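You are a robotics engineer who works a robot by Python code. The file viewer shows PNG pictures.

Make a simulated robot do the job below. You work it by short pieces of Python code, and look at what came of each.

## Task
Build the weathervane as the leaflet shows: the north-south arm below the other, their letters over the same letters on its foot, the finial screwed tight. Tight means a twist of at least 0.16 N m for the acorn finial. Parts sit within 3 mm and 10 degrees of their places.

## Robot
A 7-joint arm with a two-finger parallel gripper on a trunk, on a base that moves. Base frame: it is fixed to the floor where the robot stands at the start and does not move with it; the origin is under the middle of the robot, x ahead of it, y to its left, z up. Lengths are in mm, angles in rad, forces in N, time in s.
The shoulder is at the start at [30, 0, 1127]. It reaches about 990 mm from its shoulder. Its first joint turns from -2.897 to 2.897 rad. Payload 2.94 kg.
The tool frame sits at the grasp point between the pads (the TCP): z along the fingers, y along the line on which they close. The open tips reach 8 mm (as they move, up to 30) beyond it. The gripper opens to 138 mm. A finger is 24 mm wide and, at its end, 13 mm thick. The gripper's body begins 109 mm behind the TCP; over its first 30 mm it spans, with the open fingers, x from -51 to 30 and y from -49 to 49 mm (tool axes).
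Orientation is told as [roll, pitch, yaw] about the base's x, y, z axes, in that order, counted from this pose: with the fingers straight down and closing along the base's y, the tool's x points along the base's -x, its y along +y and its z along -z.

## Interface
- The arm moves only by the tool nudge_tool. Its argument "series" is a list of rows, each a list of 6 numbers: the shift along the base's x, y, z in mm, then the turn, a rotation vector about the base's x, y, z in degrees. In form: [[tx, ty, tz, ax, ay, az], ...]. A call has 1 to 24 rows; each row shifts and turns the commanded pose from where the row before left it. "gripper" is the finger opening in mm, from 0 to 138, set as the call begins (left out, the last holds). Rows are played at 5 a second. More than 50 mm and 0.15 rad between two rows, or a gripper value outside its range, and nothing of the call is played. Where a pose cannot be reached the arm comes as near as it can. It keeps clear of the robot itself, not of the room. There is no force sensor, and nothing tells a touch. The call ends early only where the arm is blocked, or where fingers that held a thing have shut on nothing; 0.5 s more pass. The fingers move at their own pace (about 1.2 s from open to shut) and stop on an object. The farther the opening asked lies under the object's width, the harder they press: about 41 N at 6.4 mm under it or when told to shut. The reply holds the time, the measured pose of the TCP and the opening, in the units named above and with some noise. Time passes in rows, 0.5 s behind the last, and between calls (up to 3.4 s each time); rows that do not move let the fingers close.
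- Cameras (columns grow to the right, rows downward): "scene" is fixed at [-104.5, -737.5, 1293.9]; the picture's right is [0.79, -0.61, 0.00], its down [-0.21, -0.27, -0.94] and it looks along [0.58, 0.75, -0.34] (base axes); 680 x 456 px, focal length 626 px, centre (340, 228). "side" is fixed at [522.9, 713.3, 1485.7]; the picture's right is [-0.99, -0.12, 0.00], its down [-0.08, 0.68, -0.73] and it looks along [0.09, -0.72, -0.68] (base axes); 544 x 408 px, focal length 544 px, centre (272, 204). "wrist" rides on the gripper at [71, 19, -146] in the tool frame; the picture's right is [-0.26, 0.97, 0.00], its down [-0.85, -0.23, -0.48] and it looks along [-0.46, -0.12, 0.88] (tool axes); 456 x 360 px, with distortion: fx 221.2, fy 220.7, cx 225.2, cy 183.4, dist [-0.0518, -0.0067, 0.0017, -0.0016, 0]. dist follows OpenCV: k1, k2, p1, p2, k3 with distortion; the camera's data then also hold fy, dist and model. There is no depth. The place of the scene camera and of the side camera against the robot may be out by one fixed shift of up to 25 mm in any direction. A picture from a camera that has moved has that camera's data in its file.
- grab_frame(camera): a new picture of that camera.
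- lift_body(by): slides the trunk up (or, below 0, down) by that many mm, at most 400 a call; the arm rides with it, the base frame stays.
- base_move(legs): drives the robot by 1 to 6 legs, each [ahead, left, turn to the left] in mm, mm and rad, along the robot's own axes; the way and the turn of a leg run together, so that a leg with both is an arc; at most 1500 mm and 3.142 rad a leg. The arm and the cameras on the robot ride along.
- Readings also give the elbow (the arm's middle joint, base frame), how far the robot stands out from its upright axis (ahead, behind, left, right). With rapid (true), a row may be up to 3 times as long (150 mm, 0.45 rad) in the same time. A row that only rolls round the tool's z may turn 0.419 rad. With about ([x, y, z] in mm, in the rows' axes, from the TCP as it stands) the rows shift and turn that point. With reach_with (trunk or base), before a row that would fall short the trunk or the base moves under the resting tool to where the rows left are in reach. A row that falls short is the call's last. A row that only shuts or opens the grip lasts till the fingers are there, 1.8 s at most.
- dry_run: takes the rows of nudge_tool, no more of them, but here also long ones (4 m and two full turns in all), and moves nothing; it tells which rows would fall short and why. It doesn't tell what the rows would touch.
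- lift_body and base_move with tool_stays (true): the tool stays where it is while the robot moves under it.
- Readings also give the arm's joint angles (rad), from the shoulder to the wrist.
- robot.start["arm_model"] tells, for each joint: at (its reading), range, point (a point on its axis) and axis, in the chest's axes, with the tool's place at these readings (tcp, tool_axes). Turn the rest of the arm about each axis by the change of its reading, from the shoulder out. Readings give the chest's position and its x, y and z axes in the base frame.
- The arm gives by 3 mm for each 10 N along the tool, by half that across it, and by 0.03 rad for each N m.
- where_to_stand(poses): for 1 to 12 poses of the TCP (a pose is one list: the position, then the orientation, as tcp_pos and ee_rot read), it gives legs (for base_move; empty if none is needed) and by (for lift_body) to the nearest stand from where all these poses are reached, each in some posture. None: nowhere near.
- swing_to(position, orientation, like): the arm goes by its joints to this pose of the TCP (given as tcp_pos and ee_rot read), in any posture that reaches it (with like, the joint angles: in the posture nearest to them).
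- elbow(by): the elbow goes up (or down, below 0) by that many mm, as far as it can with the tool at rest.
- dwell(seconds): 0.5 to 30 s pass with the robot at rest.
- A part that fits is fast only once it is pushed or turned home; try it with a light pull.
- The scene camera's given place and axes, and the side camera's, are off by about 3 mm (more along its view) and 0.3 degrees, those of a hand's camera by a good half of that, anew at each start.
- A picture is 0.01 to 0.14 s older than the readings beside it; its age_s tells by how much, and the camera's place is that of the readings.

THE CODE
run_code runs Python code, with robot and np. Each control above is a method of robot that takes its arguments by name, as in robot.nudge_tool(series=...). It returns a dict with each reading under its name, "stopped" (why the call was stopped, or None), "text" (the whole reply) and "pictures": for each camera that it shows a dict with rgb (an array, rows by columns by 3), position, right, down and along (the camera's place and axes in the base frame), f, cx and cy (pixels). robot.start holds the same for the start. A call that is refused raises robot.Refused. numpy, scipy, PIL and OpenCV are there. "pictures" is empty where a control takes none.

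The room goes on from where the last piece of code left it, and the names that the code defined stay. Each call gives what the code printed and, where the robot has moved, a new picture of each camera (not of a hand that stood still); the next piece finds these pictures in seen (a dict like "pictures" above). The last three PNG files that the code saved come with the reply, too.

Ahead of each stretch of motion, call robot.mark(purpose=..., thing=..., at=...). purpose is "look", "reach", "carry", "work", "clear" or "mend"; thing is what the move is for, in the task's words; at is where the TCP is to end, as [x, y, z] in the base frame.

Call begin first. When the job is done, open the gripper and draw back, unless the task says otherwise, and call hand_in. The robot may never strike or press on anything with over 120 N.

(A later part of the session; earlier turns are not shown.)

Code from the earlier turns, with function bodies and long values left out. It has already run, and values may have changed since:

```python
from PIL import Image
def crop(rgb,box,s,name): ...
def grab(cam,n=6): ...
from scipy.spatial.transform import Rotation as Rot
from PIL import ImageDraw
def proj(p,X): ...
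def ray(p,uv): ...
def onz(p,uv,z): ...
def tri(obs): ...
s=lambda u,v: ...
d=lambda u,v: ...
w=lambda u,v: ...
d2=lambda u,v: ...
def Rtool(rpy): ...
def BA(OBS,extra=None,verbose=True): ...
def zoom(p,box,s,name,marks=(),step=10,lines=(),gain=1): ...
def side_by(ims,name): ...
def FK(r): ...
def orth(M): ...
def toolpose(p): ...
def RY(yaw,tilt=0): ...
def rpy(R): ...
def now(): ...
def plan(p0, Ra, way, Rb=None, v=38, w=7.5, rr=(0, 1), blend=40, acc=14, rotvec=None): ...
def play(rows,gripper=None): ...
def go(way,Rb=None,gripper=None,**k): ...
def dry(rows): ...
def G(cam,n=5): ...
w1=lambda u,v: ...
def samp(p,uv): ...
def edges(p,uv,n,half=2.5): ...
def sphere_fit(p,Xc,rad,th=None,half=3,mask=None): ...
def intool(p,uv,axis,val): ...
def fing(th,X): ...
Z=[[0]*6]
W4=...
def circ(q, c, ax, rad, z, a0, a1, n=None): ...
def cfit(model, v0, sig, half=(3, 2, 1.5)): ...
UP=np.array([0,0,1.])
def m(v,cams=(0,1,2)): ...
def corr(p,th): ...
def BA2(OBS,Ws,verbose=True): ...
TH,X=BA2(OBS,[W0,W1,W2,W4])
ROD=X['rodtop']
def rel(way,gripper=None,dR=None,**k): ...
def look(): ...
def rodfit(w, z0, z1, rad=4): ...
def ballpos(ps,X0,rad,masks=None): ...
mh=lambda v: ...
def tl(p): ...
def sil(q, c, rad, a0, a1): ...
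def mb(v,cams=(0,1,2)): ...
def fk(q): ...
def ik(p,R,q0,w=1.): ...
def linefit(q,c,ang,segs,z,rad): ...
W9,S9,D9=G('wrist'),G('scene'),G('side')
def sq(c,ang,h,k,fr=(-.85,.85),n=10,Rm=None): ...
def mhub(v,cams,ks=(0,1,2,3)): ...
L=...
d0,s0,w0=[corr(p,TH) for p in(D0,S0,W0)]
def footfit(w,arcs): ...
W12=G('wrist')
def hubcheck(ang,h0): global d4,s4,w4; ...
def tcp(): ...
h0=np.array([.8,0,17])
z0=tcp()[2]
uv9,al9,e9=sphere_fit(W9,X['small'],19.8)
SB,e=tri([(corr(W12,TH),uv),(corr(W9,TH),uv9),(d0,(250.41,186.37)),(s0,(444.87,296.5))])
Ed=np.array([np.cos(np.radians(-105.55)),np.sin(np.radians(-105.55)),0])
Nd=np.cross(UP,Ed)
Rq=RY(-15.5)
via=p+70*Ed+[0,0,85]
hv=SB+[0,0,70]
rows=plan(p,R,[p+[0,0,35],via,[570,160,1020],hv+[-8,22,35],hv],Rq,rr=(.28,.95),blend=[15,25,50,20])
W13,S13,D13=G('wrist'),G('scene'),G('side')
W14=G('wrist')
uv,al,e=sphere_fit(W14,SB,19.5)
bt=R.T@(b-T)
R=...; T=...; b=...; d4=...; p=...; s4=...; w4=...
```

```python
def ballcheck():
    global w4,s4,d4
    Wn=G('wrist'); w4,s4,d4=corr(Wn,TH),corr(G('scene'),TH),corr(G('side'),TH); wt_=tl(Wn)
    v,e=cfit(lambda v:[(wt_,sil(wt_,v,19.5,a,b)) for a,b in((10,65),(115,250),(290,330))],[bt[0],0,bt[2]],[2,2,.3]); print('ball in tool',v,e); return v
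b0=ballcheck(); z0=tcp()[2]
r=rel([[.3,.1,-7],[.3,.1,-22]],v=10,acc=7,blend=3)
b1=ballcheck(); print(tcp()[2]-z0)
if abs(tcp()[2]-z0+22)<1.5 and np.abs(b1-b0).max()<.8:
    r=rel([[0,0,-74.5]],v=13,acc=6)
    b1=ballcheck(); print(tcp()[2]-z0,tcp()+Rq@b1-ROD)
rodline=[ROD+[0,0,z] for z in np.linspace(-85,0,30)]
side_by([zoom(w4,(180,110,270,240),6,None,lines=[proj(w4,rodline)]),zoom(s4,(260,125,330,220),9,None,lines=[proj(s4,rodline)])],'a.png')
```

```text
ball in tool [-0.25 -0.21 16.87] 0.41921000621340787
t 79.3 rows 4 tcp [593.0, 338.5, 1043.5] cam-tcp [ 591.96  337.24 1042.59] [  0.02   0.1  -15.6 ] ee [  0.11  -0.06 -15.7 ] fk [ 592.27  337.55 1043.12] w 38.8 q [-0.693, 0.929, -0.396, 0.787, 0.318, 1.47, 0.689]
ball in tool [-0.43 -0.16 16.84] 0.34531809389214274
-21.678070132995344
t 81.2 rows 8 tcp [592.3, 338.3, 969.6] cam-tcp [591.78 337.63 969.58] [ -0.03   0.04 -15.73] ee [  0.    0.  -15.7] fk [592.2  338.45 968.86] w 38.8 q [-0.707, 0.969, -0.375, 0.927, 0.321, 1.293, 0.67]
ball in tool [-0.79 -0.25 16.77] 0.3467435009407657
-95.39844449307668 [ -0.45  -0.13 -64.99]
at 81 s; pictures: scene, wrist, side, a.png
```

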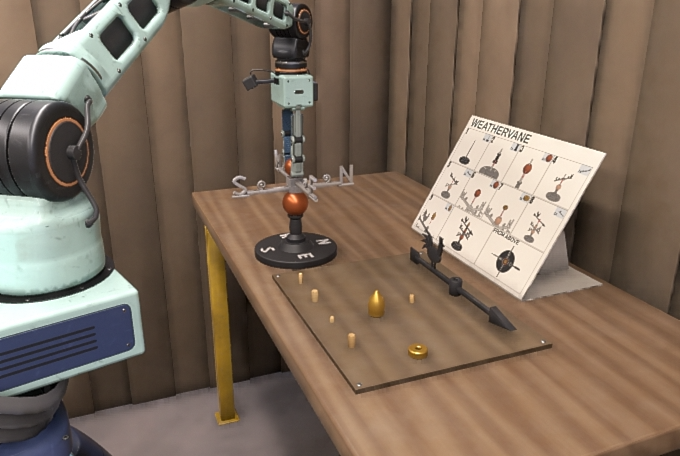

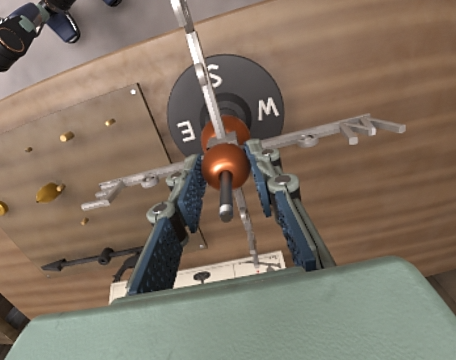

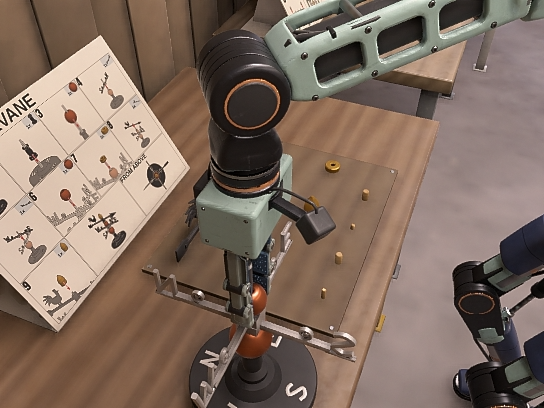

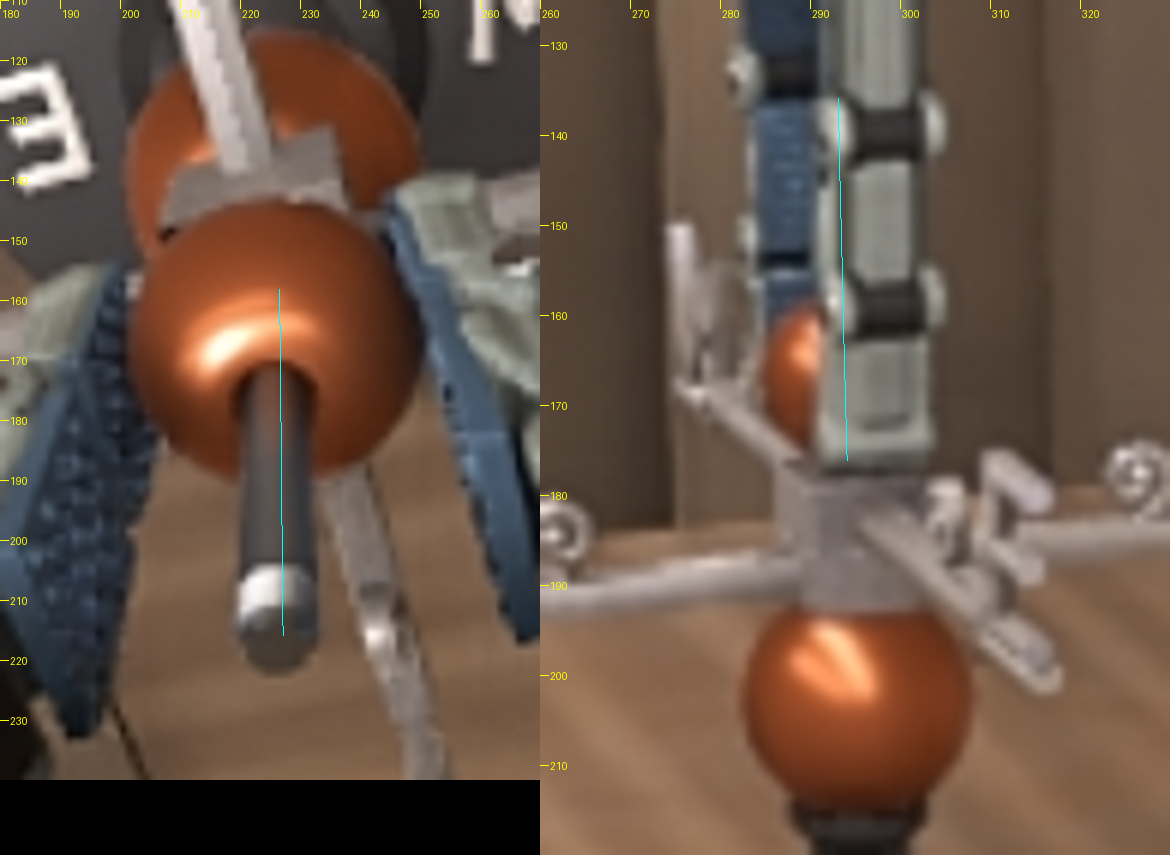

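```python
CO=np.array([500.2,-137.8,780.1])
p,R=tcp(),now()[1]; via=p-55*Nd+[0,0,70]; hv=CO+[0,0,70]
rows=plan(p,R,[p+[0,0,28],via,[525,190,1030],hv+[2,28,35],hv],Rq,blend=[14,22,50,20]); print(len(rows))
robot.mark(purpose='clear',thing='small copper ball',at=via.tolist())
play(Z,gripper=50)
robot.mark(purpose='reach',thing='brass collar',at=(CO+[0,0,20]).tolist())
r=play(rows)
W16,S16,D16=G('wrist'),G('scene'),G('side'); w4,s4,d4=[corr(q,TH) for q in(W16,S16,D16)]; T,R=toolpose(W16)
def mcol(v,q,up=UP): return [(q,circ(q,v[:3],up,v[3],-.7,105,255)),(q,circ(q,v[:3],up,v[3],-v[4]+.7,-75,75))]
v,e=cfit(lambda v:mcol(v,w4),np.r_[CO[:2],780.1+T[2]-tcp()[2],16,12],[3,3,.2,1,.3]); print(v,e,v[:3]-T)
print('small ball',cfit(lambda v:[(d4,sil(d4,v[:3],19.5,-60,30)),(d4,sil(d4,v[:3],19.5,150,250)),(s4,sil(s4,v[:3],19.5,-70,50)),(s4,sil(s4,v[:3],19.5,150,250))],[593.2,337.8,951.5],[.5,.3,3]))
side_by([zoom(s4,(260,125,330,220),9,None,gain=1.2),zoom(w4,(190,105,260,185),9,None,lines=[proj(q,P) for q,P in mcol(v,w4)],gain=1.2)],'b.png')
```

```text
19
t 81.8 rows 1 tcp [592.2, 338.4, 969.7] cam-tcp [591.69 337.78 969.67] [ -0.02   0.04 -15.72] ee [  0.11   0.   -15.7 ] fk [591.49 338.14 968.28] w 49.5 q [-0.707, 0.97, -0.375, 0.927, 0.321, 1.295, 0.67]
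t 86.1 rows 19 tcp [499.6, -136.6, 850.0] cam-tcp [ 498.88 -138.52  849.67] [ -0.06  -0.1  -15.63] ee [  0.11  -0.11 -15.64] fk [ 499.25 -137.95  849.43] w 49.5 q [-0.019, 0.726, -0.394, 1.826, 0.424, 0.672, -0.349]
[ 500.89 -138.94  780.06   13.37   11.91] 0.26946065545290343 [  2.01  -0.42 -69.61]
small ball (array([592.56, 337.79, 948.21]), np.float64(0.16559523583280406))
at 86 s; pictures: scene, wrist, side, b.png
```

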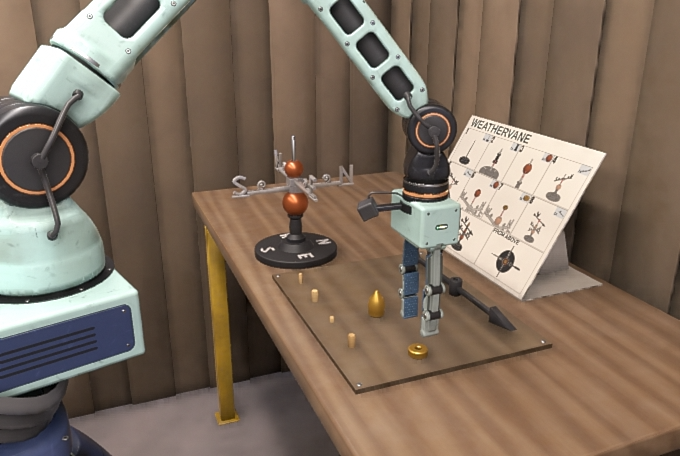

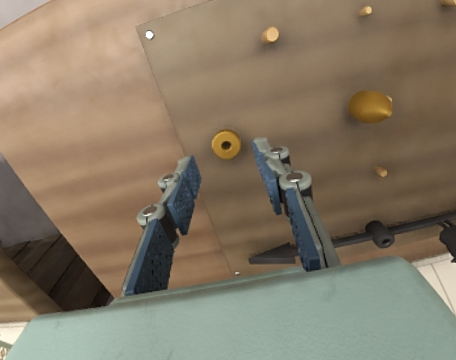

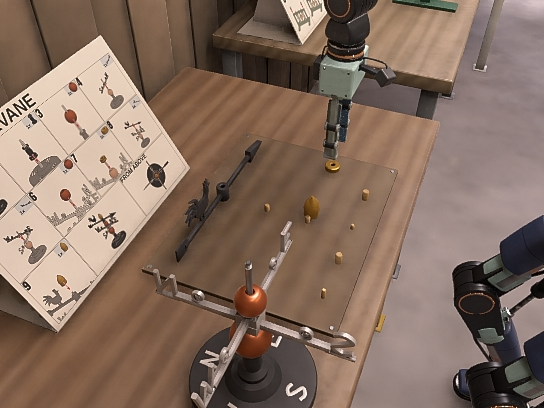

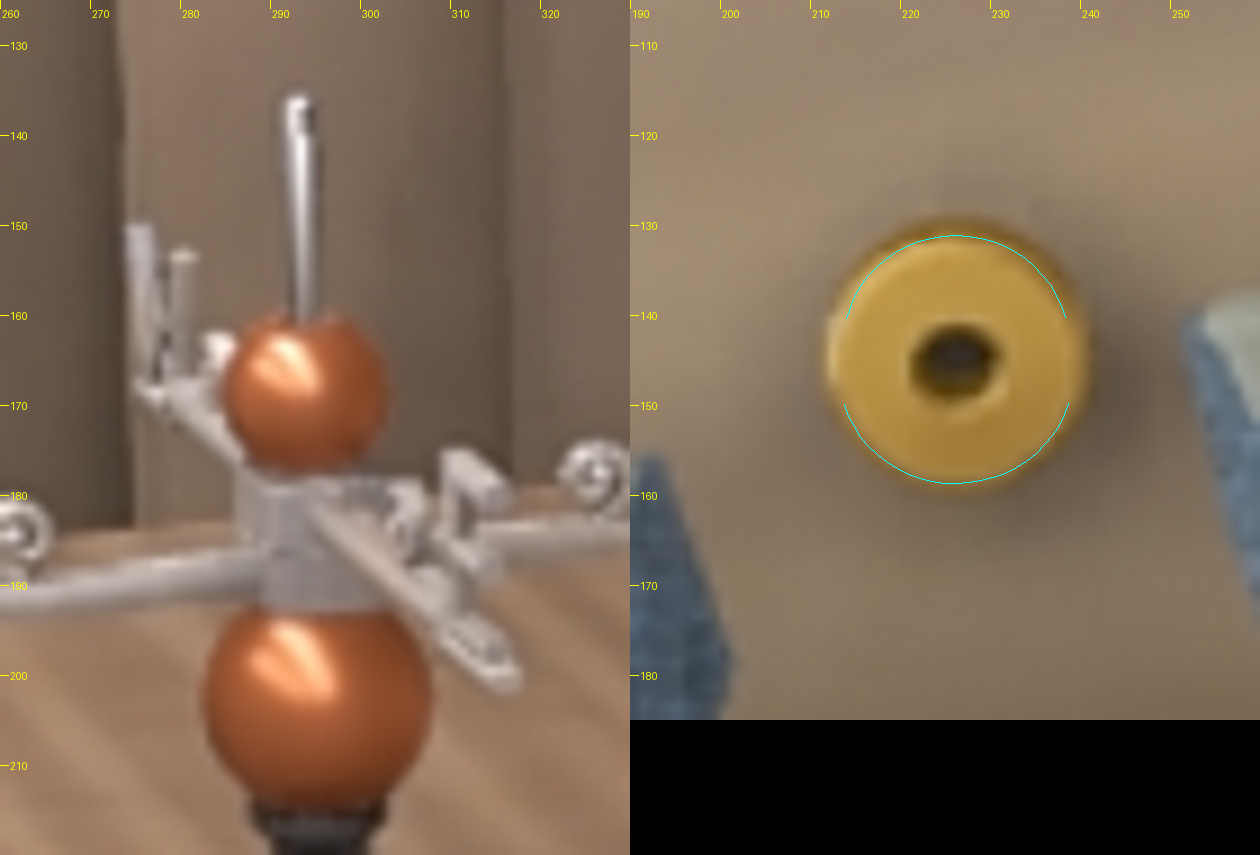

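```python
c=onz(w4,(226.1,146.2),780.1); dxy=(c-T)[:2]; print(dxy)
r=rel([[dxy[0],dxy[1],-20],[dxy[0],dxy[1],-49.6]],v=16,acc=7,blend=10)
W17=G('wrist'); wt_=tl(W17); zc=tcp()[2]-780.0
v,e=cfit(lambda v:mcol(v,wt_,-UP),[0,0,zc,15,12],[3,3,.2,.1,.2]); print(v,e); ct=v[:3]
zoom(wt_,(190,130,260,200),9,'c.png',lines=[proj(q,P) for q,P in mcol(v,wt_,-UP)])
if abs(ct[1])<1.3 and abs(ct[0])<2.5:
    r=play(Z,gripper=22)
    if 26<r['width']<32:
        p=tcp(); R=now()[1]; t2=ROD+[0,0,12+12]-Rq@[ct[0],0,ct[2]]
        robot.mark(purpose='carry',thing='brass collar',at=[t2[0],t2[1],999])
        r=play(plan(p,R,[p+[0,0,110],[t2[0]-35,t2[1]-190,t2[2]+4],t2],R,blend=[55,90]))
        W18=G('wrist'); w4,s4,d4=corr(W18,TH),corr(G('scene'),TH),corr(G('side'),TH); T,R=toolpose(W18); wt_=tl(W18)
        v,e=cfit(lambda v:mcol(v,wt_,-UP),[ct[0],0,zc,15,12],[3,3,.2,.1,.2]); print(v,e); ct=v[:3]
        b=tcp()+R@ct; print('by pose',b-ROD)
        rodline=[ROD+[0,0,z] for z in np.linspace(-50,24,30)]
        LL=lambda q,b:[proj(q,rodline),proj(q,circ(q,b,UP,15,-.7,0,360)),proj(q,circ(q,b,UP,15,-11.3,-90,90))]
        side_by([zoom(w4,(190,90,260,200),8,None,lines=LL(w4,T+R@ct)),zoom(d4,(220,215,280,290),11,None,lines=LL(d4,b))],'a.png')
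        zoom(s4,(270,105,320,150),14,'b.png',lines=LL(s4,b))
```

```text
[ 1.25 -0.15]
t 87.8 rows 6 tcp [502.1, -138.3, 798.9] cam-tcp [ 501.27 -137.52  799.95] [ -0.12  -0.07 -15.59] ee [  0.    -0.17 -15.7 ] fk [ 501.68 -138.35  799.63] w 49.5 q [0.005, 0.836, -0.361, 1.805, 0.492, 0.588, -0.398]
[ 1.18  0.95 19.64 14.6  11.83] 0.28875336898430554
t 88.5 rows 1 tcp [502.3, -138.2, 798.7] cam-tcp [ 501.38 -137.35  799.76] [ -0.14  -0.07 -15.59] ee [  0.    -0.17 -15.7 ] fk [ 501.74 -138.35  799.58] w 29.9 q [0.005, 0.836, -0.361, 1.805, 0.492, 0.588, -0.398]
t 92.8 rows 19 tcp [592.2, 338.3, 1062.3] cam-tcp [ 592.71  337.46 1062.25] [ -0.09  -0.16 -15.61] ee [  0.    -0.11 -15.7 ] fk [ 593.85  337.01 1062.48] w 29.9 q [-0.677, 0.929, -0.38, 0.724, 0.3, 1.524, 0.702]
[ 1.16  0.04 19.56 14.82 11.88] 0.30916731175916096
by pose [-1.38  0.1  25.21]
at 93 s; pictures: scene, wrist, side, c.png, a.png, b.png
```

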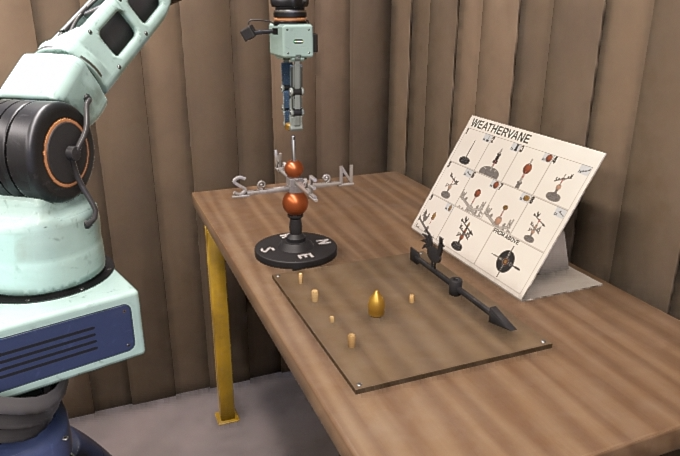

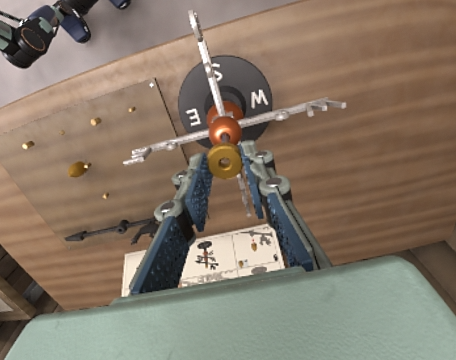

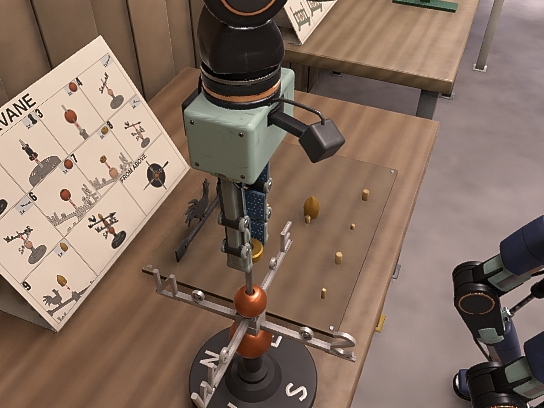

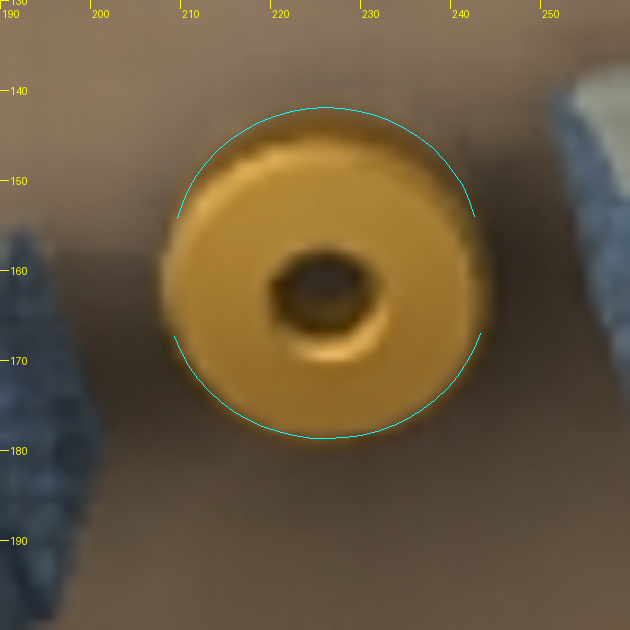

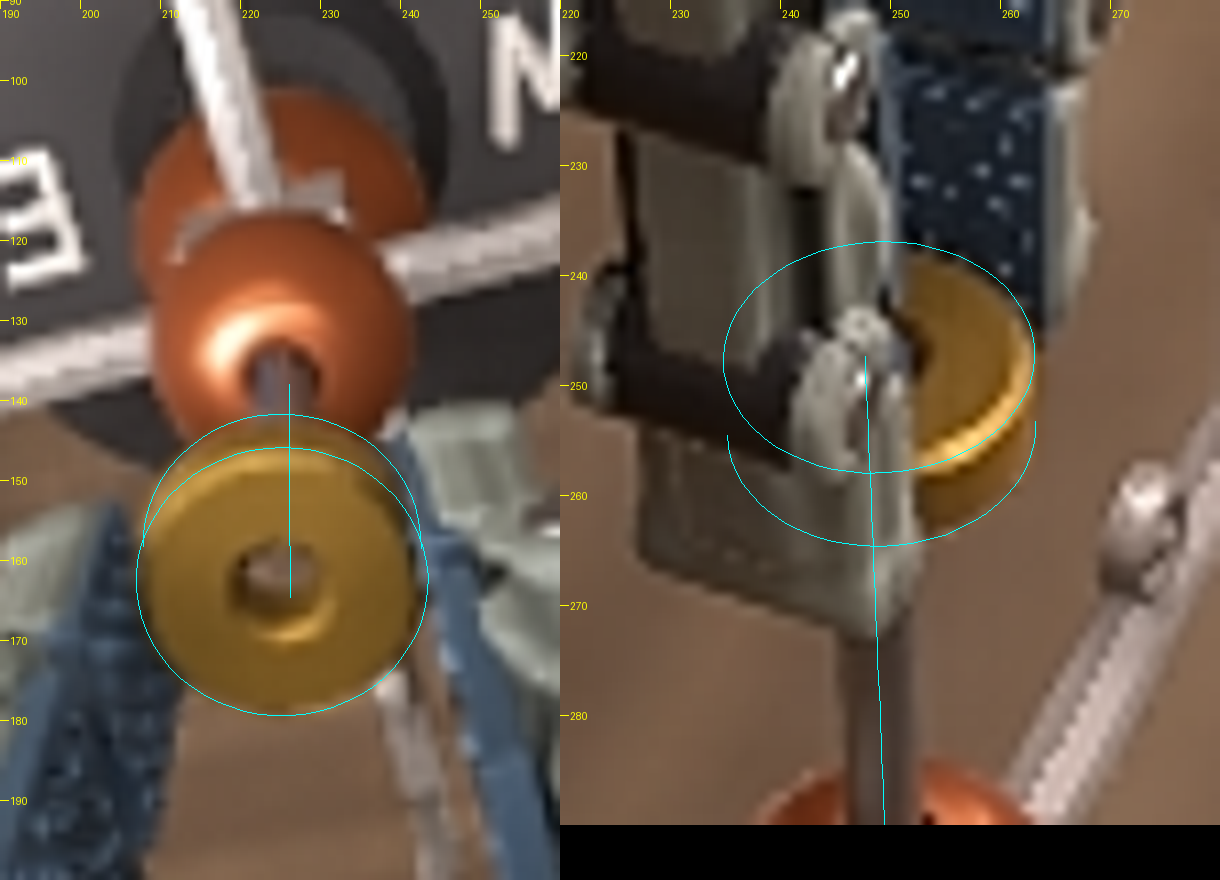

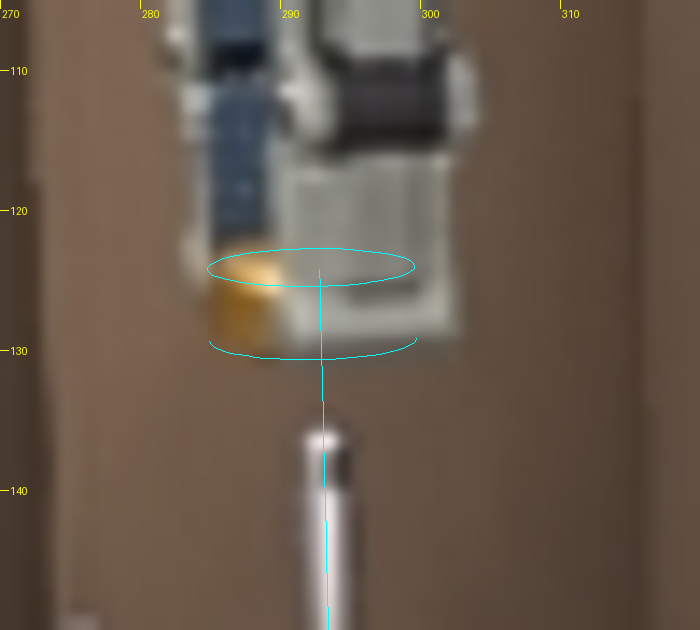

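```python
def colcheck():
    global w4,s4,d4
    Wn=G('wrist'); w4,s4,d4=corr(Wn,TH),corr(G('scene'),TH),corr(G('side'),TH); wt_=tl(Wn)
    v,e=cfit(lambda v:mcol(v,wt_,-UP),np.r_[ct,14.8,11.9],[3,3,.2,.1,.2]); print('collar in tool',v,e); return v[:3]
z0=tcp()[2]
r=rel([[1.2,-.5,-7],[1.2,-.5,-22]],v=10,acc=7,blend=3)
b1=colcheck(); print(tcp()[2]-z0)
if abs(tcp()[2]-z0+22)<1.5 and np.abs(b1-ct).max()<1:
    r=rel([[0,0,-42]],v=12,acc=6)
    b1=colcheck(); print(tcp()[2]-z0,tcp()+Rq@b1-ROD)
rodline=[ROD+[0,0,z] for z in np.linspace(-40,0,30)]
side_by([zoom(w4,(180,110,270,220),7,None,lines=[proj(w4,rodline)]),zoom(s4,(265,125,325,195),12,None,lines=[proj(s4,rodline)])],'a.png')
# the arrow's side view, flattened onto its own plane
AR=X['arrow'].copy(); ua=np.array([np.cos(np.radians(74.75)),np.sin(np.radians(74.75)),0])
def flat(q,c,u,xs,zs,s_=4):
    xx,zz=np.meshgrid(np.arange(xs[0],xs[1],1/s_),np.arange(zs[1],zs[0],-1/s_)); P=np.array(c)+xx.reshape(-1,1)*u+zz.reshape(-1,1)*UP
    im=Image.fromarray(np.clip(255*(np.clip(samp(q,proj(q,P)),0,255)/255)**.7,0,255).reshape(*xx.shape,3).astype(np.uint8)); dr=ImageDraw.Draw(im)
    for x in range(xs[0],xs[1],20): dr.line([((x-xs[0])*s_,0),((x-xs[0])*s_,im.height)],fill=(0,200,200)); dr.text(((x-xs[0])*s_+2,2),str(x),fill='yellow')
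    for z in range(zs[0],zs[1],20): dr.line([(0,(zs[1]-z)*s_),(im.width,(zs[1]-z)*s_)],fill=(0,200,200)); dr.text((2,(zs[1]-z)*s_-12),str(z),fill='yellow')
    return im
a=flat(s0,AR,ua,(-180,180),(-40,100)); b=flat(corr(W4,TH),AR,ua,(-180,180),(-40,100))
o=Image.new('RGB',(a.width,a.height*2)); o.paste(a,(0,0)); o.paste(b,(0,a.height)); o.save('b.png')
AC=X['acorn']; e1=AC-s0['position']; e1[2]=0; e1/=np.linalg.norm(e1)
flat(s0,[AC[0],AC[1],767.7],np.cross(e1,UP),(-40,40),(-20,60),10).save('c.png')
```

```text
t 93.8 rows 4 tcp [595.8, 336.7, 1040.5] cam-tcp [ 594.06  337.12 1039.88] [ -0.05  -0.03 -15.55] ee [  0.    -0.17 -15.7 ] fk [ 594.83  336.42 1039.51] w 29.9 q [-0.682, 0.934, -0.375, 0.782, 0.3, 1.464, 0.693]
collar in tool [ 1.38  0.27 19.59 14.73 11.83] 0.3473143926358103
-22.384766347025334
t 95.4 rows 6 tcp [594.7, 337.0, 996.9] cam-tcp [593.01 337.48 997.65] [ -0.09   0.   -15.62] ee [  0.    -0.11 -15.7 ] fk [596.11 336.77 997.2 ] w 29.9 q [-0.71, 0.958, -0.414, 0.869, 0.34, 1.367, 0.665]
collar in tool [ 0.83  0.15 19.61 14.67 11.85] 0.33342780994749477
-65.09665413878577 [  0.61  -0.35 -39.93]
at 95 s; pictures: scene, wrist, side, a.png, b.png, c.png
```

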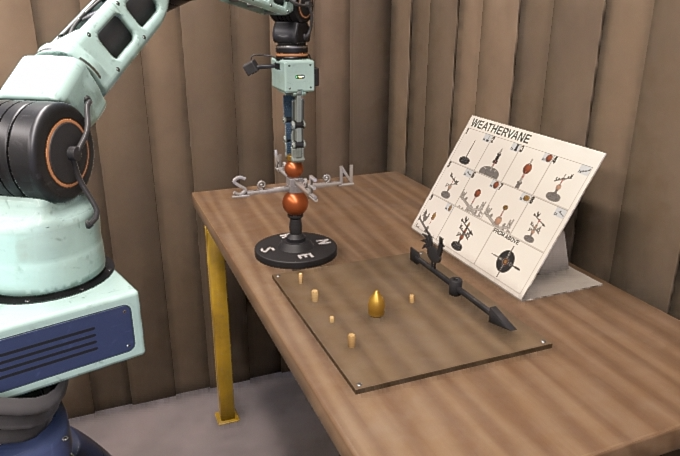

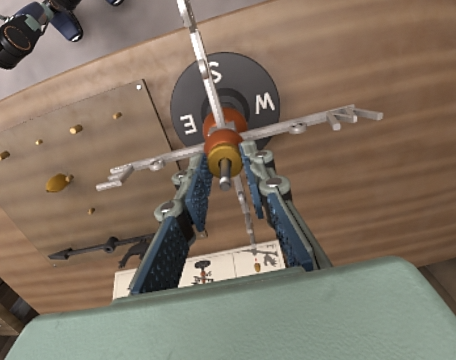

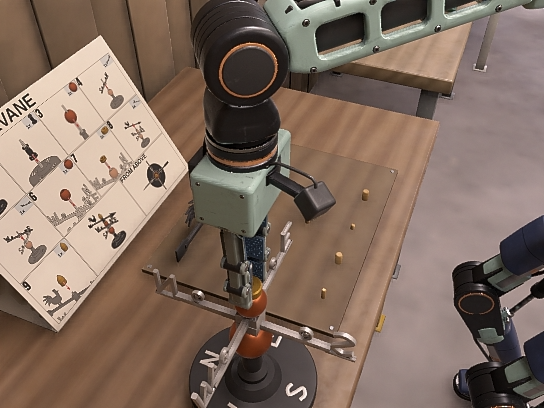

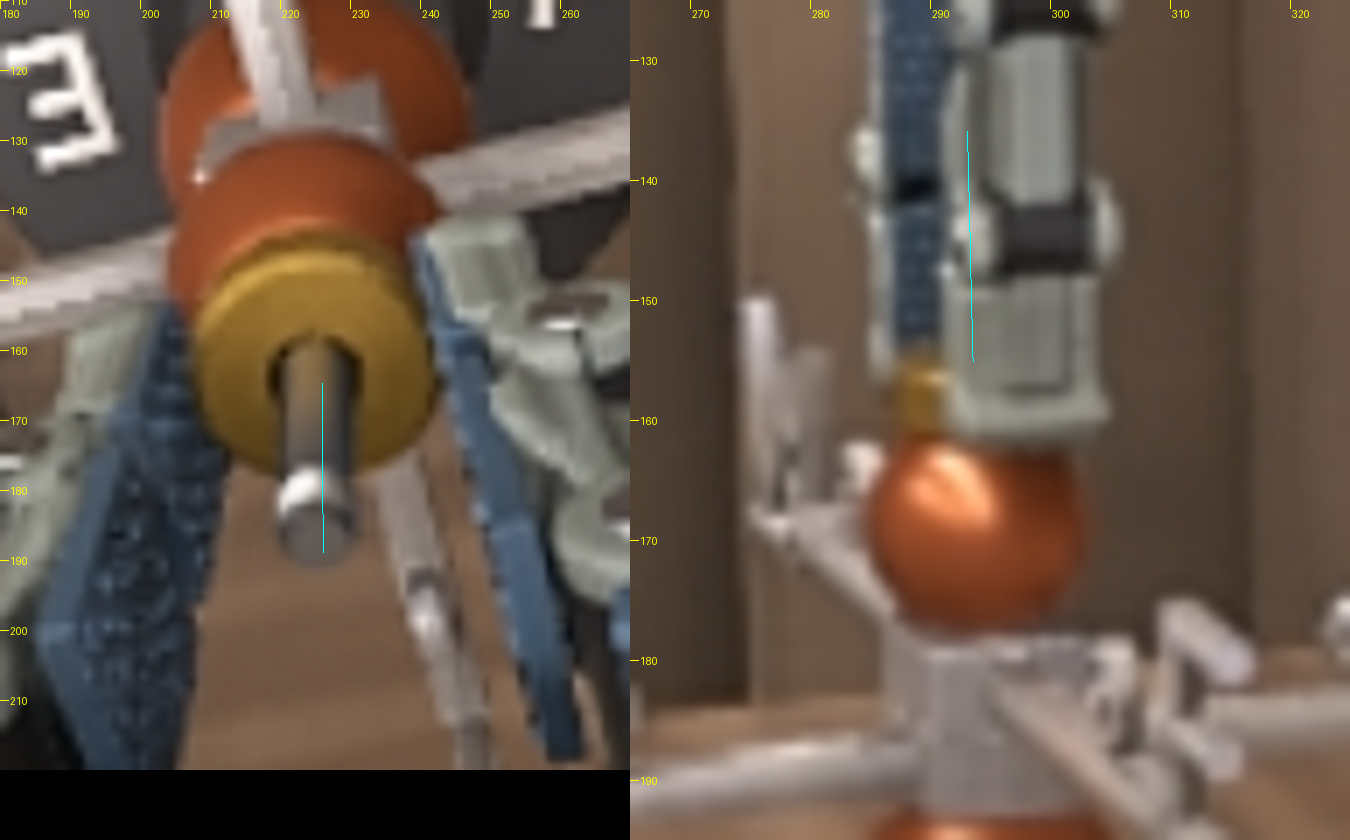

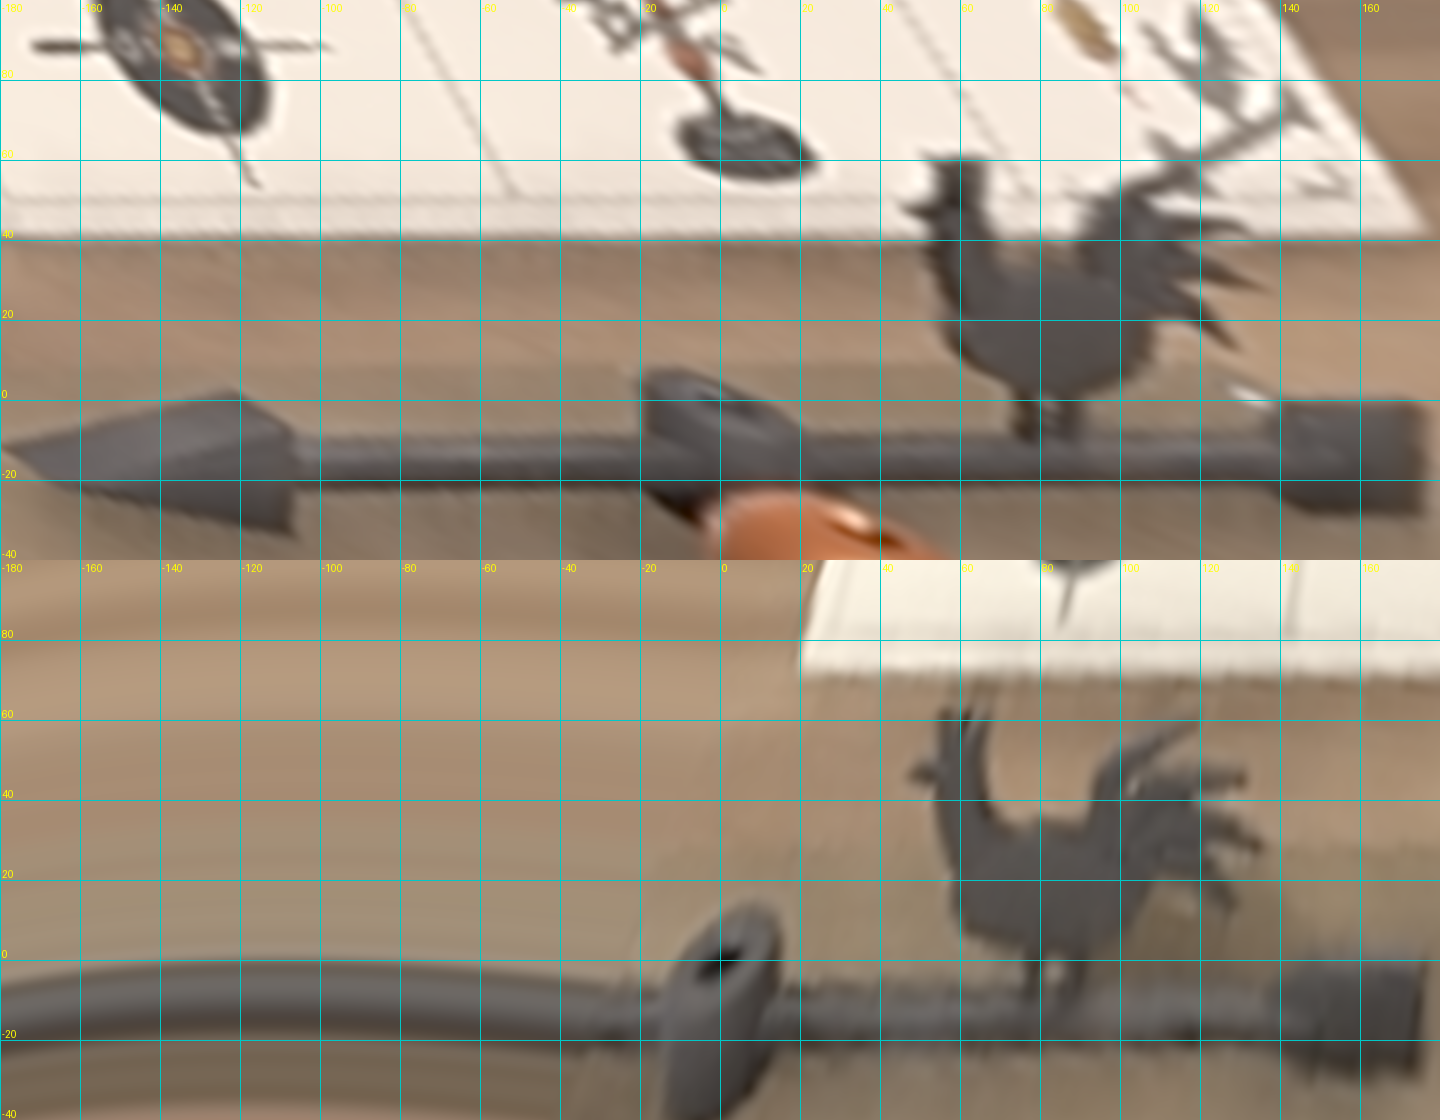

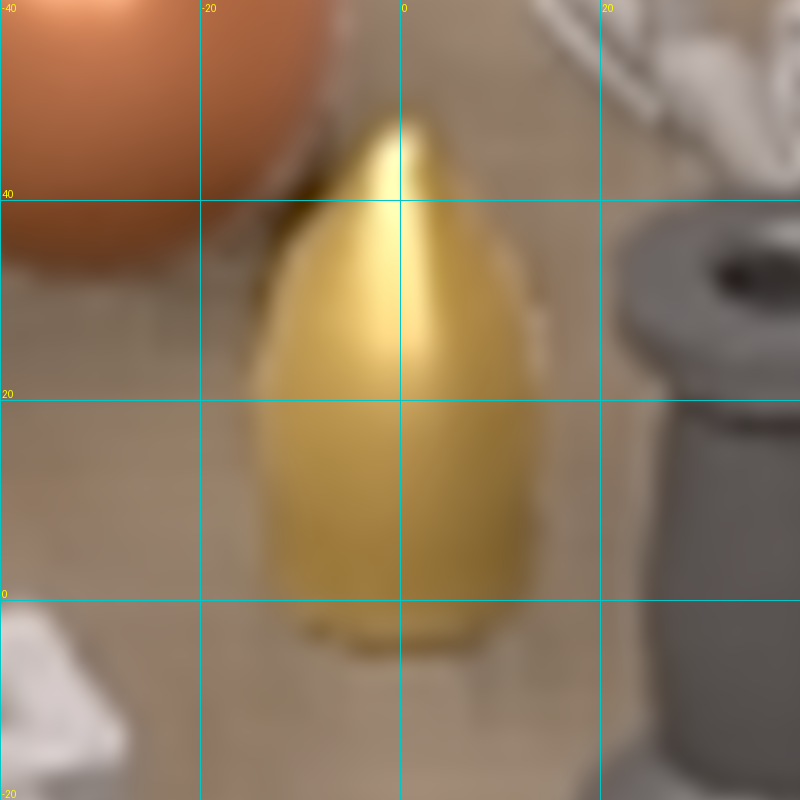

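```python
Ra=RY(74.75); p,R=tcp(),now()[1]; via=p+[0,0,82]; hv=AR+[0,0,65]
rows=plan(p,R,[via,[610,220,1070],hv+[-10,8,60],hv],Ra,rr=(.17,.92),blend=[24,60,28]); print(len(rows))
robot.mark(purpose='clear',thing='brass collar',at=via.tolist())
play(Z,gripper=42)
robot.mark(purpose='reach',thing='arrow with rooster',at=(AR+[0,0,7]).tolist())
r=play(rows)
W19,S19,D19=G('wrist'),G('scene'),G('side'); w4,s4,d4=[corr(q,TH) for q in(W19,S19,D19)]; T,R=toolpose(W19)
def marr(v,q,up=UP): return [(q,circ(q,v[:3],up,v[3],-.3,a,b)) for a,b in((85,150),(225,275))]+[(q,circ(q,v[:3],up,v[3],-v[4]+.3,a,b)) for a,b in((-85,-25),(45,85))]
v,e=cfit(lambda v:marr(v,w4),np.r_[AR[:2],797.8+T[2]-tcp()[2],12.5,30],[3,3,.2,1,.3]); print(v,e,v[:3]-T)
print(linefit(w4,v,74.75,[(-90,-25),(25,45)],782.7,5))
side_by([zoom(s4,(265,125,325,195),11,None,gain=1.2),zoom(w4,(190,105,260,185),10,None,[proj(w4,v[:3])],lines=[proj(q,P) for q,P in marr(v,w4)],gain=1.6)],'b.png')
```

```text
19
t 95.9 rows 1 tcp [595.6, 338.1, 999.0] cam-tcp [595.33 336.76 998.73] [ -0.18  -0.11 -15.62] ee [  0.    -0.11 -15.7 ] fk [596.2  337.05 997.95] w 42.4 q [-0.71, 0.958, -0.414, 0.867, 0.34, 1.368, 0.665]
t 100.2 rows 19 tcp [702.4, -26.6, 863.8] cam-tcp [702.48 -26.31 862.1 ] [-0.08 -0.36 74.97] ee [ 0.23 -0.46 74.94] fk [703.42 -26.06 863.18] w 42.4 q [-0.002, 1.136, -0.106, 0.864, 0.113, 1.145, -1.398]
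[704.19 -25.34 796.87  11.72  30.01] 0.2164762784510236 [  1.71   0.97 -65.22]
(array([74.45,  0.39,  4.48]), np.float64(0.24063983555441873))
at 100 s; pictures: scene, wrist, side, b.png
```

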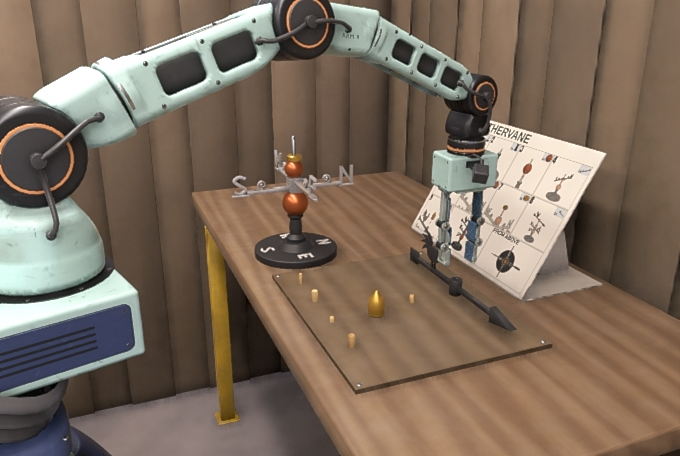

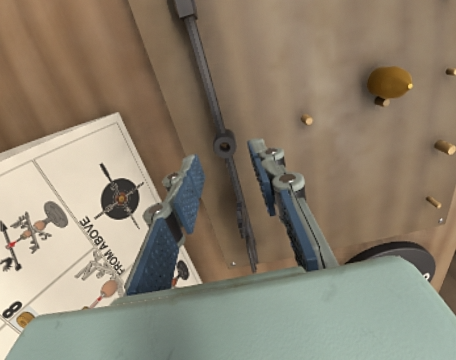

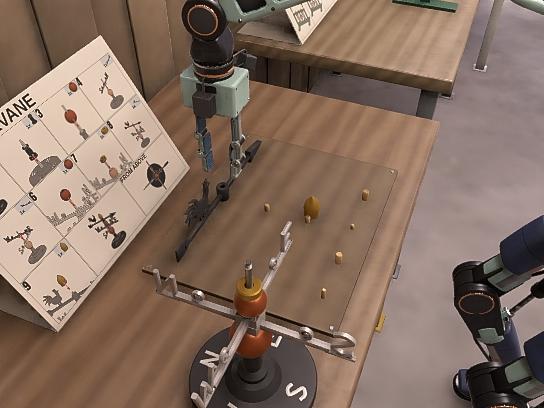

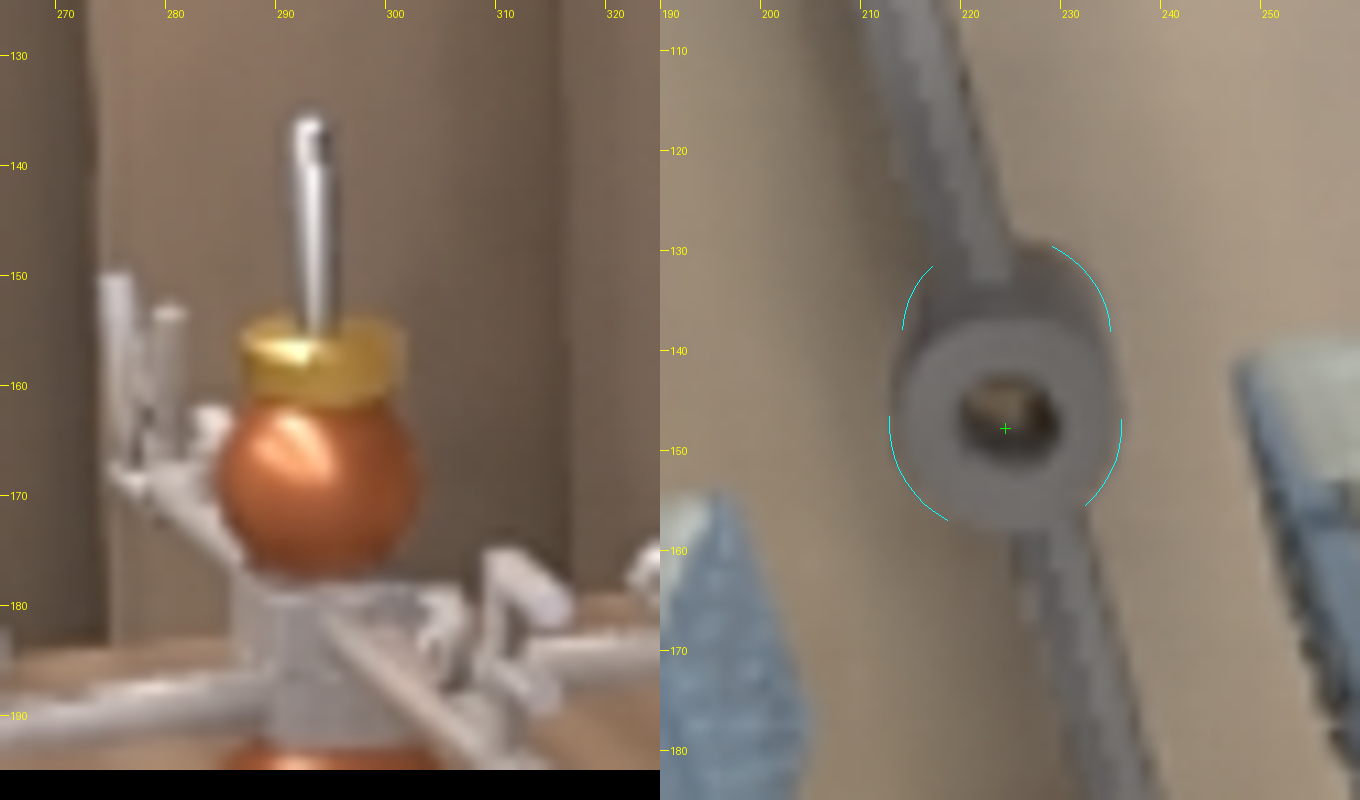

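```python
Ra=RY(74.6)
r=rel([[1.4,.6,-20],[1.4,.6,-58.5]],dR=Ra@R.T,v=16,acc=7,blend=10)
W20=G('wrist'); wt_=tl(W20); za=tcp()[2]-797.8
v,e=cfit(lambda v:marr(v,wt_,-UP),[0,0,za,11.9,30],[3,3,.2,.2,.2]); print(v,e); at_=v[:3]
c20=zoom(wt_,(190,130,260,210),8,None,[proj(wt_,at_)],lines=[proj(q,P) for q,P in marr(v,wt_,-UP)],gain=1.6)
if abs(at_[1])<1.3 and abs(at_[0])<2.5:
    r=play(Z,gripper=15)
    if 20<r['width']<27:
        p=tcp(); R=now()[1]; Rr=Rot.from_euler('z',74.45-rpy(R)[2],degrees=True).as_matrix()@R; t2=ROD+[0,0,12+30]-Rr@[at_[0],0,at_[2]]
        robot.mark(purpose='carry',thing='arrow with rooster',at=[t2[0],t2[1],1015])
        r=play(plan(p,R,[p+[-10,0,130],[630,90,t2[2]+4],t2],Rr,blend=[55,70],v=34,acc=12))
        W21=G('wrist'); w4,s4,d4=corr(W21,TH),corr(G('scene'),TH),corr(G('side'),TH); T,R=toolpose(W21); wt_=tl(W21)
        v,e=cfit(lambda v:marr(v,wt_,-UP),[at_[0],0,za,11.9,30],[3,3,.2,.1,.2]); print(v,e)
        b=tcp()+R@[at_[0],0,za]; print('by pose',b-ROD)
        rodline=[ROD+[0,0,z] for z in np.linspace(-40,42,30)]
        LL=lambda q,b:[proj(q,rodline),proj(q,circ(q,b,UP,11.9,0,0,360)),proj(q,circ(q,b,UP,11.9,-30,-90,90))]
        side_by([c20,zoom(w4,(190,100,260,210),8,None,lines=LL(w4,T+R@[at_[0],0,za]),gain=1.6)],'a.png')
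        side_by([zoom(d4,(220,215,280,290),11,None,lines=LL(d4,b),gain=1.6),zoom(s4,(270,100,320,150),14,None,lines=LL(s4,b),gain=1.5)],'b.png')
```

```text
t 101.7 rows 6 tcp [705.0, -25.7, 804.0] cam-tcp [703.6  -24.59 803.4 ] [ 0.2   0.13 74.86] ee [ 0.17  0.   74.94] fk [705.53 -25.32 804.81] w 42.4 q [-0.002, 1.244, -0.101, 0.819, 0.108, 1.086, -1.388]
[-0.42  1.26  6.3  11.54 29.98] 0.33732646583614234
t 102.5 rows 1 tcp [704.9, -25.6, 804.1] cam-tcp [704.35 -24.49 803.3 ] [ 0.14  0.06 74.36] ee [ 0.17  0.11 74.2 ] fk [705.44 -26.37 804.94] w 23.9 q [-0.002, 1.244, -0.103, 0.819, 0.108, 1.086, -1.379]
t 106.8 rows 19 tcp [594.2, 336.0, 1067.9] cam-tcp [ 592.29  337.29 1067.38] [ 0.12  0.24 74.88] ee [ 0.11  0.23 74.83] fk [ 593.82  336.92 1067.33] w 23.9 q [-0.562, 0.916, -0.066, 0.696, 0.052, 1.534, -0.785]
[-0.38 -0.21  6.32 11.75 29.96] 0.31605207268633406
by pose [ 0.3  -0.68 43.69]
at 107 s; pictures: scene, wrist, side, a.png, b.png
```

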